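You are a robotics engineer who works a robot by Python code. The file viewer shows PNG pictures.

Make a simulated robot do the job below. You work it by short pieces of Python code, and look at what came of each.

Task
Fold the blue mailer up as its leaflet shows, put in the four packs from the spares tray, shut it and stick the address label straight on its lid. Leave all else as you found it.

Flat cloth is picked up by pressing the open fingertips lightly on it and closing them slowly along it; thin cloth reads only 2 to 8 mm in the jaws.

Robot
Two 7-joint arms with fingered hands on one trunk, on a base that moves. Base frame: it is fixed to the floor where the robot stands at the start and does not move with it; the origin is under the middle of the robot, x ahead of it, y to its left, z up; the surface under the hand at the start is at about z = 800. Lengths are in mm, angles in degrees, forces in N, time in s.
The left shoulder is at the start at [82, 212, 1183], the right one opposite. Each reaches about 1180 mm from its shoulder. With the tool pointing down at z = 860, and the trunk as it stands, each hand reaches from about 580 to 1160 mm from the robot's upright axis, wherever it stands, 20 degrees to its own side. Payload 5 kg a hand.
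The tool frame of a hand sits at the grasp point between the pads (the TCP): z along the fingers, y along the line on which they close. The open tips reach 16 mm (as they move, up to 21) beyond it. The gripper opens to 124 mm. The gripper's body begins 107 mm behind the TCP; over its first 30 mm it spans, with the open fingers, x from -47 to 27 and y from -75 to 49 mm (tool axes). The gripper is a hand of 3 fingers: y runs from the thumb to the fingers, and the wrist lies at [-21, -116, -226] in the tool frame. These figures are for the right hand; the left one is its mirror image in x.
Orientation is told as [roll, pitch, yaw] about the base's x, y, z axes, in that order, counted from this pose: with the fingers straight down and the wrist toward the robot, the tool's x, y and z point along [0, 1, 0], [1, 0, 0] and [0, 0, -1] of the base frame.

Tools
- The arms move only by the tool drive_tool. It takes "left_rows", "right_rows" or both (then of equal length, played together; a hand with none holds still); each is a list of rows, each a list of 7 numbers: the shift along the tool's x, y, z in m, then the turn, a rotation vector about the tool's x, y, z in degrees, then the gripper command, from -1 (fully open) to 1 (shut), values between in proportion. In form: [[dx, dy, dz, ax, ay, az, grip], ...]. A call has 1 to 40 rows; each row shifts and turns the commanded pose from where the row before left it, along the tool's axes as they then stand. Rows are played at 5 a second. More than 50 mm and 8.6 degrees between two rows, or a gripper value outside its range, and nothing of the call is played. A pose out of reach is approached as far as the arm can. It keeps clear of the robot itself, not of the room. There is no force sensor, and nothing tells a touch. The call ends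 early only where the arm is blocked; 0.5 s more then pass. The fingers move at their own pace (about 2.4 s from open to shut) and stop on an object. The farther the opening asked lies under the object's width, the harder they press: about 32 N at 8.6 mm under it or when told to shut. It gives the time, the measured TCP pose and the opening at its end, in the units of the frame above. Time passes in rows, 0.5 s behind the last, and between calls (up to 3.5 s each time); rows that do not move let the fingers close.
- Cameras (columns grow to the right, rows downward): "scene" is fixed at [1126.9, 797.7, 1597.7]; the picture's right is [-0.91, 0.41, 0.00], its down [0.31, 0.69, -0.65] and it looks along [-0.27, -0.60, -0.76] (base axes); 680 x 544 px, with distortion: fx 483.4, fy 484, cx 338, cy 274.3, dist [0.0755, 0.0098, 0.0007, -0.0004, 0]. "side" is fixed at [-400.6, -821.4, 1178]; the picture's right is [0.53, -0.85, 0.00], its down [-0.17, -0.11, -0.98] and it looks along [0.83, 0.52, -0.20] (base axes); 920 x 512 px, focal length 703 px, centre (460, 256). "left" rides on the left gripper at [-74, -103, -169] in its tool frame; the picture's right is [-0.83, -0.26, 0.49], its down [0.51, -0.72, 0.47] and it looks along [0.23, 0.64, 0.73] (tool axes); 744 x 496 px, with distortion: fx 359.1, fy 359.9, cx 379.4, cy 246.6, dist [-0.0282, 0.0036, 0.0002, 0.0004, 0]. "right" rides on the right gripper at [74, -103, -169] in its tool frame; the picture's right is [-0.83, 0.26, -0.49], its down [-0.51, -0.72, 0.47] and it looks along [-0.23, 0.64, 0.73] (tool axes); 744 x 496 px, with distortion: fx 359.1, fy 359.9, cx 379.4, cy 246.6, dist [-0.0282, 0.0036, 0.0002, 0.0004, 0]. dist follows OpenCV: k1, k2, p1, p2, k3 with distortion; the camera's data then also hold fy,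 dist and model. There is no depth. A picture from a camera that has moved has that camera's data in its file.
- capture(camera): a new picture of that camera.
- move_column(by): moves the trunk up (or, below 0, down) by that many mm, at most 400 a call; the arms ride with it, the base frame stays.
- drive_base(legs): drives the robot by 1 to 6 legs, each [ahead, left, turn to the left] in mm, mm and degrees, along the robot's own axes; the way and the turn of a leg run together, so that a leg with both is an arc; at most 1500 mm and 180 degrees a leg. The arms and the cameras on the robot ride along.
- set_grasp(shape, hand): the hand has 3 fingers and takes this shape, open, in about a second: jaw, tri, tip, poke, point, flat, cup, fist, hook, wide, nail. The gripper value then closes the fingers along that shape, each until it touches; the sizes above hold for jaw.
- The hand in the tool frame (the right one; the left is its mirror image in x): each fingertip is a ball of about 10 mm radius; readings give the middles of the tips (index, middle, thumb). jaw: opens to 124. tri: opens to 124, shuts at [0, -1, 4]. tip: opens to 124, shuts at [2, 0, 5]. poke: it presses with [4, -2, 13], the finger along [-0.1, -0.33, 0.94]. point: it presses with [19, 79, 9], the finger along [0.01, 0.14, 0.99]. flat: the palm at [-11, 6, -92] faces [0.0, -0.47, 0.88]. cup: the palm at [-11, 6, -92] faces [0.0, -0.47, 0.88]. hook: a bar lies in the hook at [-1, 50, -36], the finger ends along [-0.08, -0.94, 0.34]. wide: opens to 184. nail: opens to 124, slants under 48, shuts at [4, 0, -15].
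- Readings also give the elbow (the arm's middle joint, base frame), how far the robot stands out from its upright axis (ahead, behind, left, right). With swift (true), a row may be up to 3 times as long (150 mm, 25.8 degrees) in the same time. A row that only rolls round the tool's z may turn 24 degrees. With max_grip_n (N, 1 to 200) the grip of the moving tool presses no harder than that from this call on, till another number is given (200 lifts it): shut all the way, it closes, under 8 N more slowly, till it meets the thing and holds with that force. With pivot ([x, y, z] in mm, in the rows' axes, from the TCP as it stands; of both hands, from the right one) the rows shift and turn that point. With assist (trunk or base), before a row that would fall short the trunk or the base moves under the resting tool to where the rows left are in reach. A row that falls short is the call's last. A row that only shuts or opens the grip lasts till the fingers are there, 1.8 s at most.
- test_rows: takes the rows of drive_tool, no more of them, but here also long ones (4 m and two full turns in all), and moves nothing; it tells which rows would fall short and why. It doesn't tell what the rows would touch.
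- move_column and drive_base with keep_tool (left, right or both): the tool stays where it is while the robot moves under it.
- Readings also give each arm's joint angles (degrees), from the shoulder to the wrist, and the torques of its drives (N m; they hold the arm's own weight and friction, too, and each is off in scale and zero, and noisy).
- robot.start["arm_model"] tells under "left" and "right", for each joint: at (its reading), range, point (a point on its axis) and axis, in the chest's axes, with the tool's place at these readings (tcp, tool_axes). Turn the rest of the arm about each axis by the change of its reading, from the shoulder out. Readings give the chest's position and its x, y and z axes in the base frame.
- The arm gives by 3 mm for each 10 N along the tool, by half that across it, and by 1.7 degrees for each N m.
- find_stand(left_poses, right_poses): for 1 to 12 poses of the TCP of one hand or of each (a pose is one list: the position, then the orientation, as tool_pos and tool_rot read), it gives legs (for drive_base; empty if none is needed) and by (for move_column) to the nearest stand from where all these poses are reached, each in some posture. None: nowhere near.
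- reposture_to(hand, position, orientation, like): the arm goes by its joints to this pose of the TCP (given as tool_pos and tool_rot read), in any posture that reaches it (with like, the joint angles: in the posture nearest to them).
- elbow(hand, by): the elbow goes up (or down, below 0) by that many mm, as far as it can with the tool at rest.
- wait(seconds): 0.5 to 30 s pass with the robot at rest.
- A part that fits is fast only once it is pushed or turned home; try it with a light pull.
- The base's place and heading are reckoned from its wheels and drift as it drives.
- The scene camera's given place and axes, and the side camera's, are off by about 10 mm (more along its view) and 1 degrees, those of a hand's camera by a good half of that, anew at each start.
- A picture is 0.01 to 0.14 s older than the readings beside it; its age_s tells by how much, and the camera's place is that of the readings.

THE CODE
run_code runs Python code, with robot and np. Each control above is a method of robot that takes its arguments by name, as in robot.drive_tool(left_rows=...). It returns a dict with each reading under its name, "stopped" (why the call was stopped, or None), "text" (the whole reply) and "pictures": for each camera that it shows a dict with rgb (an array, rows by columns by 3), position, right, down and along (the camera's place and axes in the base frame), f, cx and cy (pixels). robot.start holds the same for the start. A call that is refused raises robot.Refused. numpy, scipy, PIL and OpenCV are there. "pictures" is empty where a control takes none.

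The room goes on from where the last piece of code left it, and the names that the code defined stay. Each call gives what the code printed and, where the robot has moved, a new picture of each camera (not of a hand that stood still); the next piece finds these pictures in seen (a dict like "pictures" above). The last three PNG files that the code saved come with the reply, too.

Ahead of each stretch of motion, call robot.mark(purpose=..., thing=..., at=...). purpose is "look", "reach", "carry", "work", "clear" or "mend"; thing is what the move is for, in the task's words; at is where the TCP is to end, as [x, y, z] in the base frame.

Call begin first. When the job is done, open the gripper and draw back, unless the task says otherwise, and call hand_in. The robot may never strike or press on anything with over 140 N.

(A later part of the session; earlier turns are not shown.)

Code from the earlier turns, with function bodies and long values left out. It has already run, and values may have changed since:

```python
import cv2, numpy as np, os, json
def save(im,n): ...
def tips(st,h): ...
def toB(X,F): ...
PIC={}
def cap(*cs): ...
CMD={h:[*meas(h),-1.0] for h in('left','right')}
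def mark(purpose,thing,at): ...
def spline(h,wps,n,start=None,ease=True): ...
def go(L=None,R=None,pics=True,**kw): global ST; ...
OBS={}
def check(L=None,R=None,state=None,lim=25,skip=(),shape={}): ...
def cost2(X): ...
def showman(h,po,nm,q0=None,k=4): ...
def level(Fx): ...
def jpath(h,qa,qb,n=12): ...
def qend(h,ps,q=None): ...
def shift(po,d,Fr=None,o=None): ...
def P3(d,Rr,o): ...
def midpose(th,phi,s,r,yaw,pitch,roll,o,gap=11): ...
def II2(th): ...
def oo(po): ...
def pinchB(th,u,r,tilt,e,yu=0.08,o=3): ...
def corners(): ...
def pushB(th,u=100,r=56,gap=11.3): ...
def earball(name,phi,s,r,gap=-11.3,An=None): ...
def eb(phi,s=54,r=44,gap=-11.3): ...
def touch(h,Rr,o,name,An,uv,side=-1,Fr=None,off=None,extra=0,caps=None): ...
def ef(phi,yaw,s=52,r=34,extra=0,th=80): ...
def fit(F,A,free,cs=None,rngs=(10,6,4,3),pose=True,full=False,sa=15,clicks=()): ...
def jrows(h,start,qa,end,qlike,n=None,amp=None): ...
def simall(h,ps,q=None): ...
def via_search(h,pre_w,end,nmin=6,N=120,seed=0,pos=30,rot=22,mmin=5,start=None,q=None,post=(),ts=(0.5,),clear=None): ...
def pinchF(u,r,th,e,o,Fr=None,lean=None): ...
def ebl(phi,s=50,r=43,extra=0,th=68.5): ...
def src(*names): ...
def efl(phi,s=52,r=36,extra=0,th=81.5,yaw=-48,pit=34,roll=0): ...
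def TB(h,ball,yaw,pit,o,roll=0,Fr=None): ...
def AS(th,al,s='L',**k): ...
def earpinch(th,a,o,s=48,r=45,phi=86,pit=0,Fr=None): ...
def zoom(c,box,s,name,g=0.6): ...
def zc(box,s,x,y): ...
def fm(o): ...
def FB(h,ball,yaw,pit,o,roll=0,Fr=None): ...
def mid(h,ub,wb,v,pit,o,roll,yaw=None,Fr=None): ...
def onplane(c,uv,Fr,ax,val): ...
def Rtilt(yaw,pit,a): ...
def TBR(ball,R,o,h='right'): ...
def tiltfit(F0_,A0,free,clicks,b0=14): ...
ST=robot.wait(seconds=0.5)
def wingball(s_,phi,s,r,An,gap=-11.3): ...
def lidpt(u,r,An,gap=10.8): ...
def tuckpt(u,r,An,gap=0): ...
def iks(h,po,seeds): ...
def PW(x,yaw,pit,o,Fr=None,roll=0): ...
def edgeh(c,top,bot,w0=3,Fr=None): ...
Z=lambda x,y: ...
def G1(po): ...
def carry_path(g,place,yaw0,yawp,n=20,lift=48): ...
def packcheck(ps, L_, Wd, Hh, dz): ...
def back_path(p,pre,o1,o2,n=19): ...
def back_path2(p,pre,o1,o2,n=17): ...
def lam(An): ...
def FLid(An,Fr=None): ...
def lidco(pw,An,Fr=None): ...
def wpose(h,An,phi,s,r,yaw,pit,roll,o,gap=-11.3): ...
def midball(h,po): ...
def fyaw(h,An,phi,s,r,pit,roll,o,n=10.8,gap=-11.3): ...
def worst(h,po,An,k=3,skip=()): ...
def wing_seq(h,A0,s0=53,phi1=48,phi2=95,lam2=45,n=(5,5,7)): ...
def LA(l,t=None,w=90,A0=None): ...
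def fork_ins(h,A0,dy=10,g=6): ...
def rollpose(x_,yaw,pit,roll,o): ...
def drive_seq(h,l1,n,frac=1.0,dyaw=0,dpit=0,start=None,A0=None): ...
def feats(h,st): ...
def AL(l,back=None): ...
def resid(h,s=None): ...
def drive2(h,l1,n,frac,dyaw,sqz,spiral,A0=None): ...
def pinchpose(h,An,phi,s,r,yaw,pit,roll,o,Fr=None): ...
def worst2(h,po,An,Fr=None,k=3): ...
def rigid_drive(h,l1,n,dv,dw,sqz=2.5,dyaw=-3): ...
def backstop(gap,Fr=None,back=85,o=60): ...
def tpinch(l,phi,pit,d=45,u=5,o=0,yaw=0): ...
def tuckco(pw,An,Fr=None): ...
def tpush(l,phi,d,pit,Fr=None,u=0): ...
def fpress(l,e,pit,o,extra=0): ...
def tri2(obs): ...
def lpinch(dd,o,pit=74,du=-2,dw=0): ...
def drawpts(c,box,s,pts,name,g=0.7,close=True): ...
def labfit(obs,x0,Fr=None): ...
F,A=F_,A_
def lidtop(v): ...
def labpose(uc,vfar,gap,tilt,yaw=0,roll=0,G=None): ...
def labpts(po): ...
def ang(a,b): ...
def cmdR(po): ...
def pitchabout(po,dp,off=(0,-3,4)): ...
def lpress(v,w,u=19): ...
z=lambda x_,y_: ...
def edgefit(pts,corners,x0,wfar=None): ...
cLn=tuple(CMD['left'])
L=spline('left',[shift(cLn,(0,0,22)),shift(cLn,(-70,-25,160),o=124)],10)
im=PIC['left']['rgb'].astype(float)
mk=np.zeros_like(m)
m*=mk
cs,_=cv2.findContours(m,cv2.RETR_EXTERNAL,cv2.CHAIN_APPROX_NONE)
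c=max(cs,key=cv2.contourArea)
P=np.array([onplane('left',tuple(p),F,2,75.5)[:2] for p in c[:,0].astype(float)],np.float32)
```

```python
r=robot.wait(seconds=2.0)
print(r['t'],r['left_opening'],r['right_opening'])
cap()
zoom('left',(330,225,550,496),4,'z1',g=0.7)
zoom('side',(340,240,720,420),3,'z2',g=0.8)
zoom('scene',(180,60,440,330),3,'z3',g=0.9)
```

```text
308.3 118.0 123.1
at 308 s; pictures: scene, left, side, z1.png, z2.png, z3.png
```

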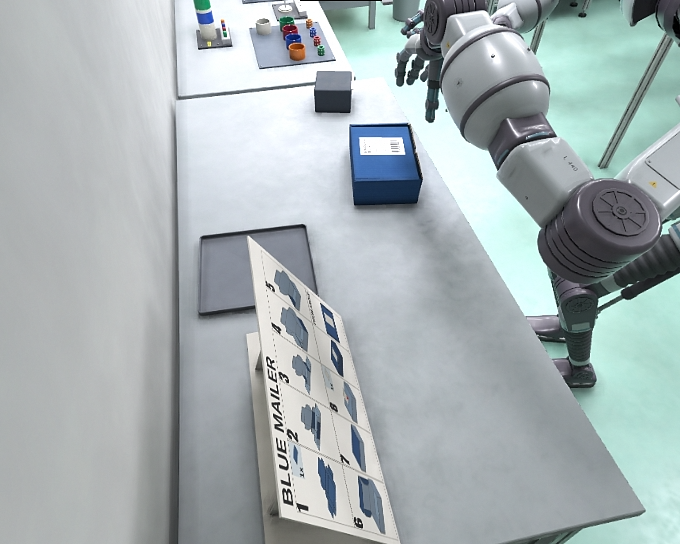

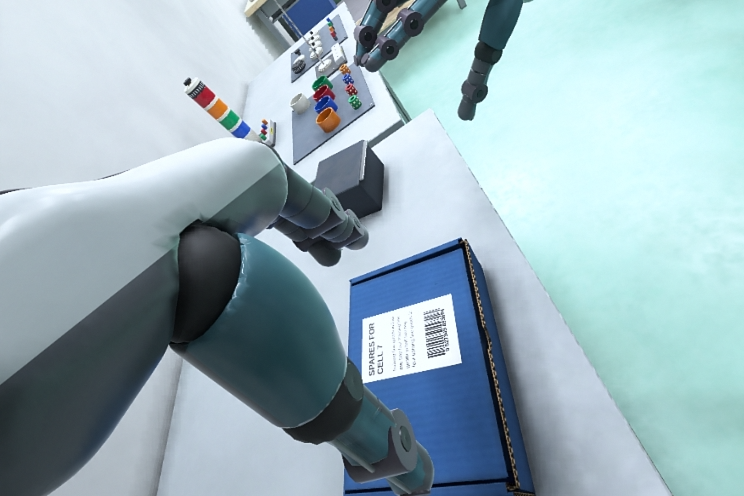

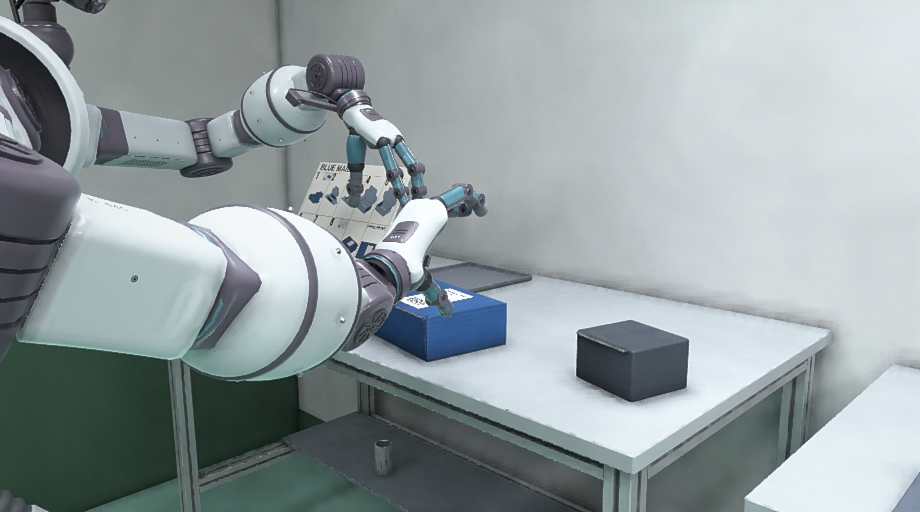

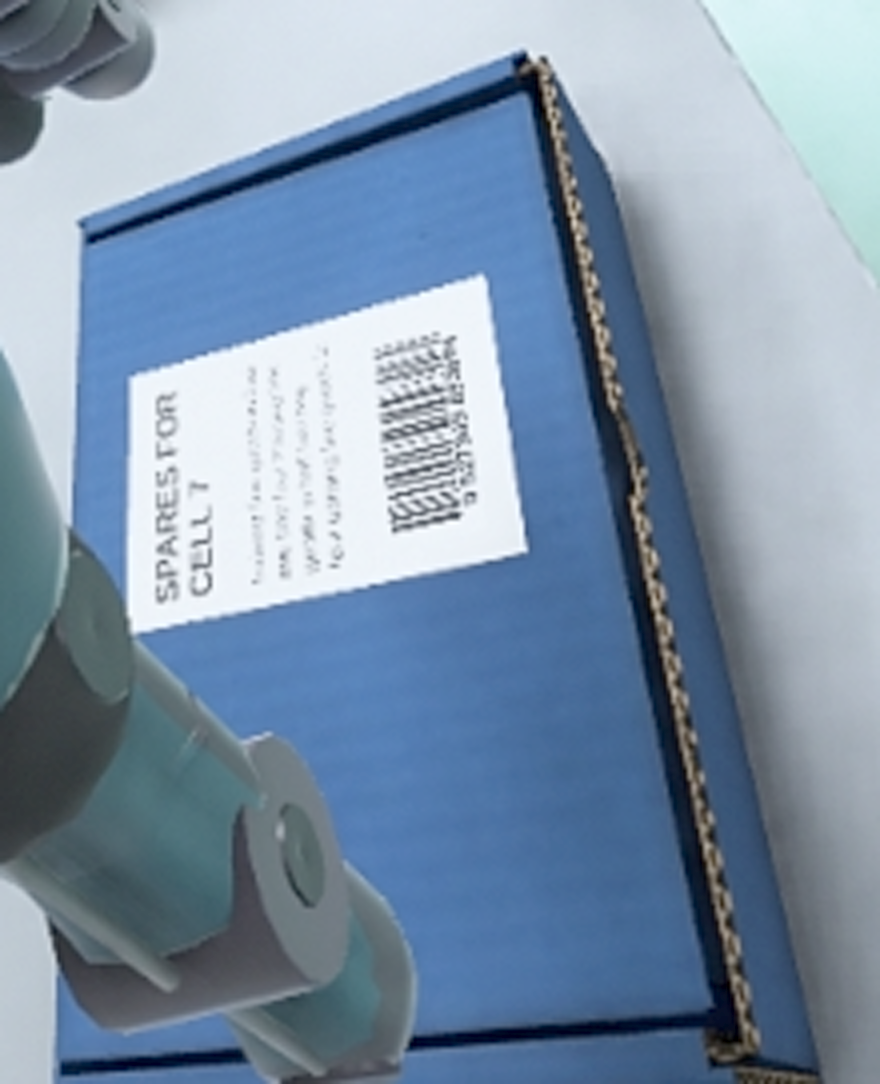

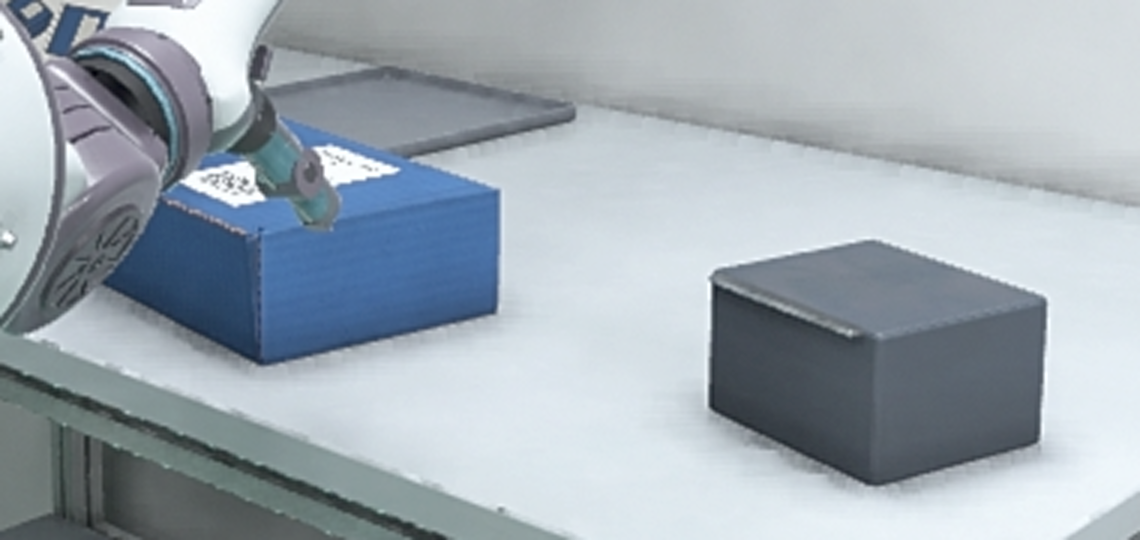

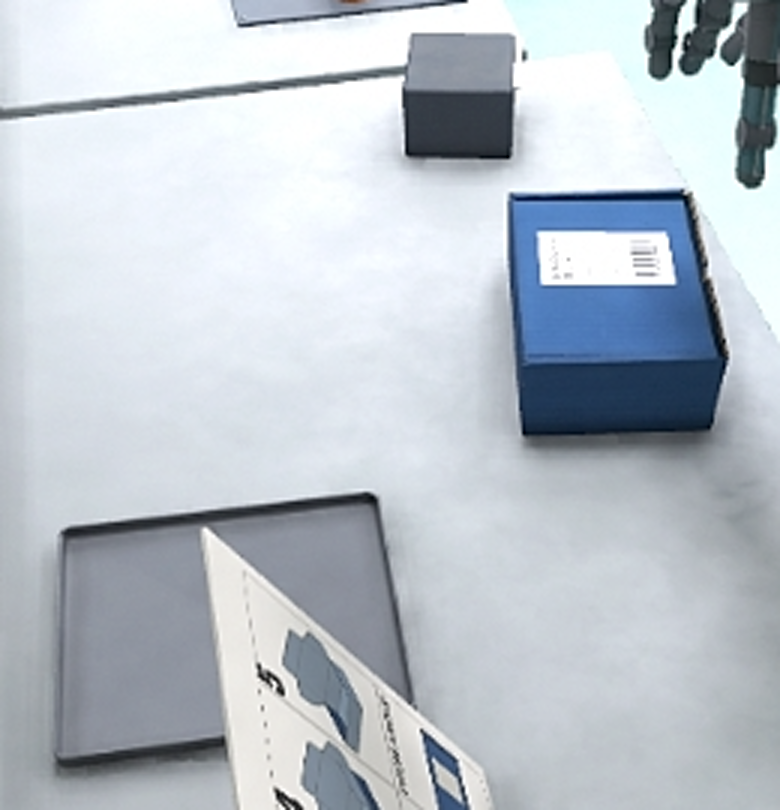

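```python
im=PIC['scene']['rgb']
src=np.float32([[290+122/4,280+92/4],[290+172/4,280+124/4],[290+200/4,280+250/4],[290+148/4,280+212/4]])
# leaflet top view: far-right, near-right, near-left, far-left
dst=np.float32([[600,100],[600,440],[100,440],[100,100]])
H=cv2.getPerspectiveTransform(src,dst)
save(cv2.warpPerspective(im,H,(700,540),flags=cv2.INTER_CUBIC),'z1.png')
import os,glob
print(sorted(glob.glob('*.png'))[:80])
```

```text
['a.png', 'b.png', 'c.png', 'left_now.png', 'right_now.png', 'scene_now.png', 'z1.png', 'z2.png', 'z3.png']
at 308 s; pictures: z1.png
```

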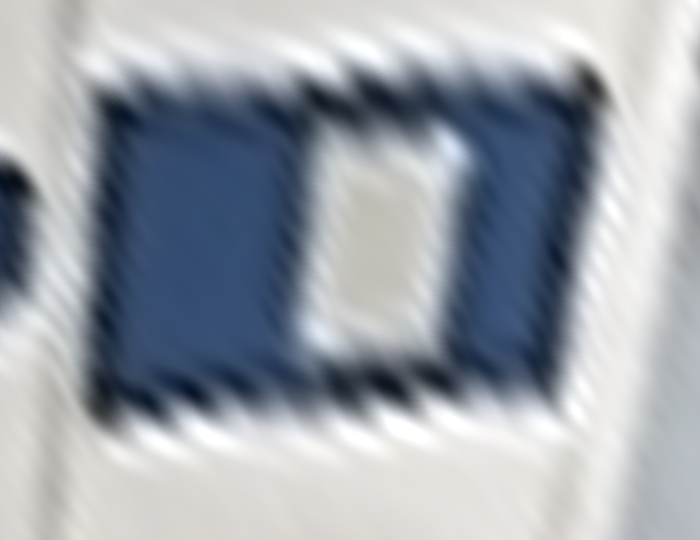

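Request:
hand_in()

```text
Handed in.
```

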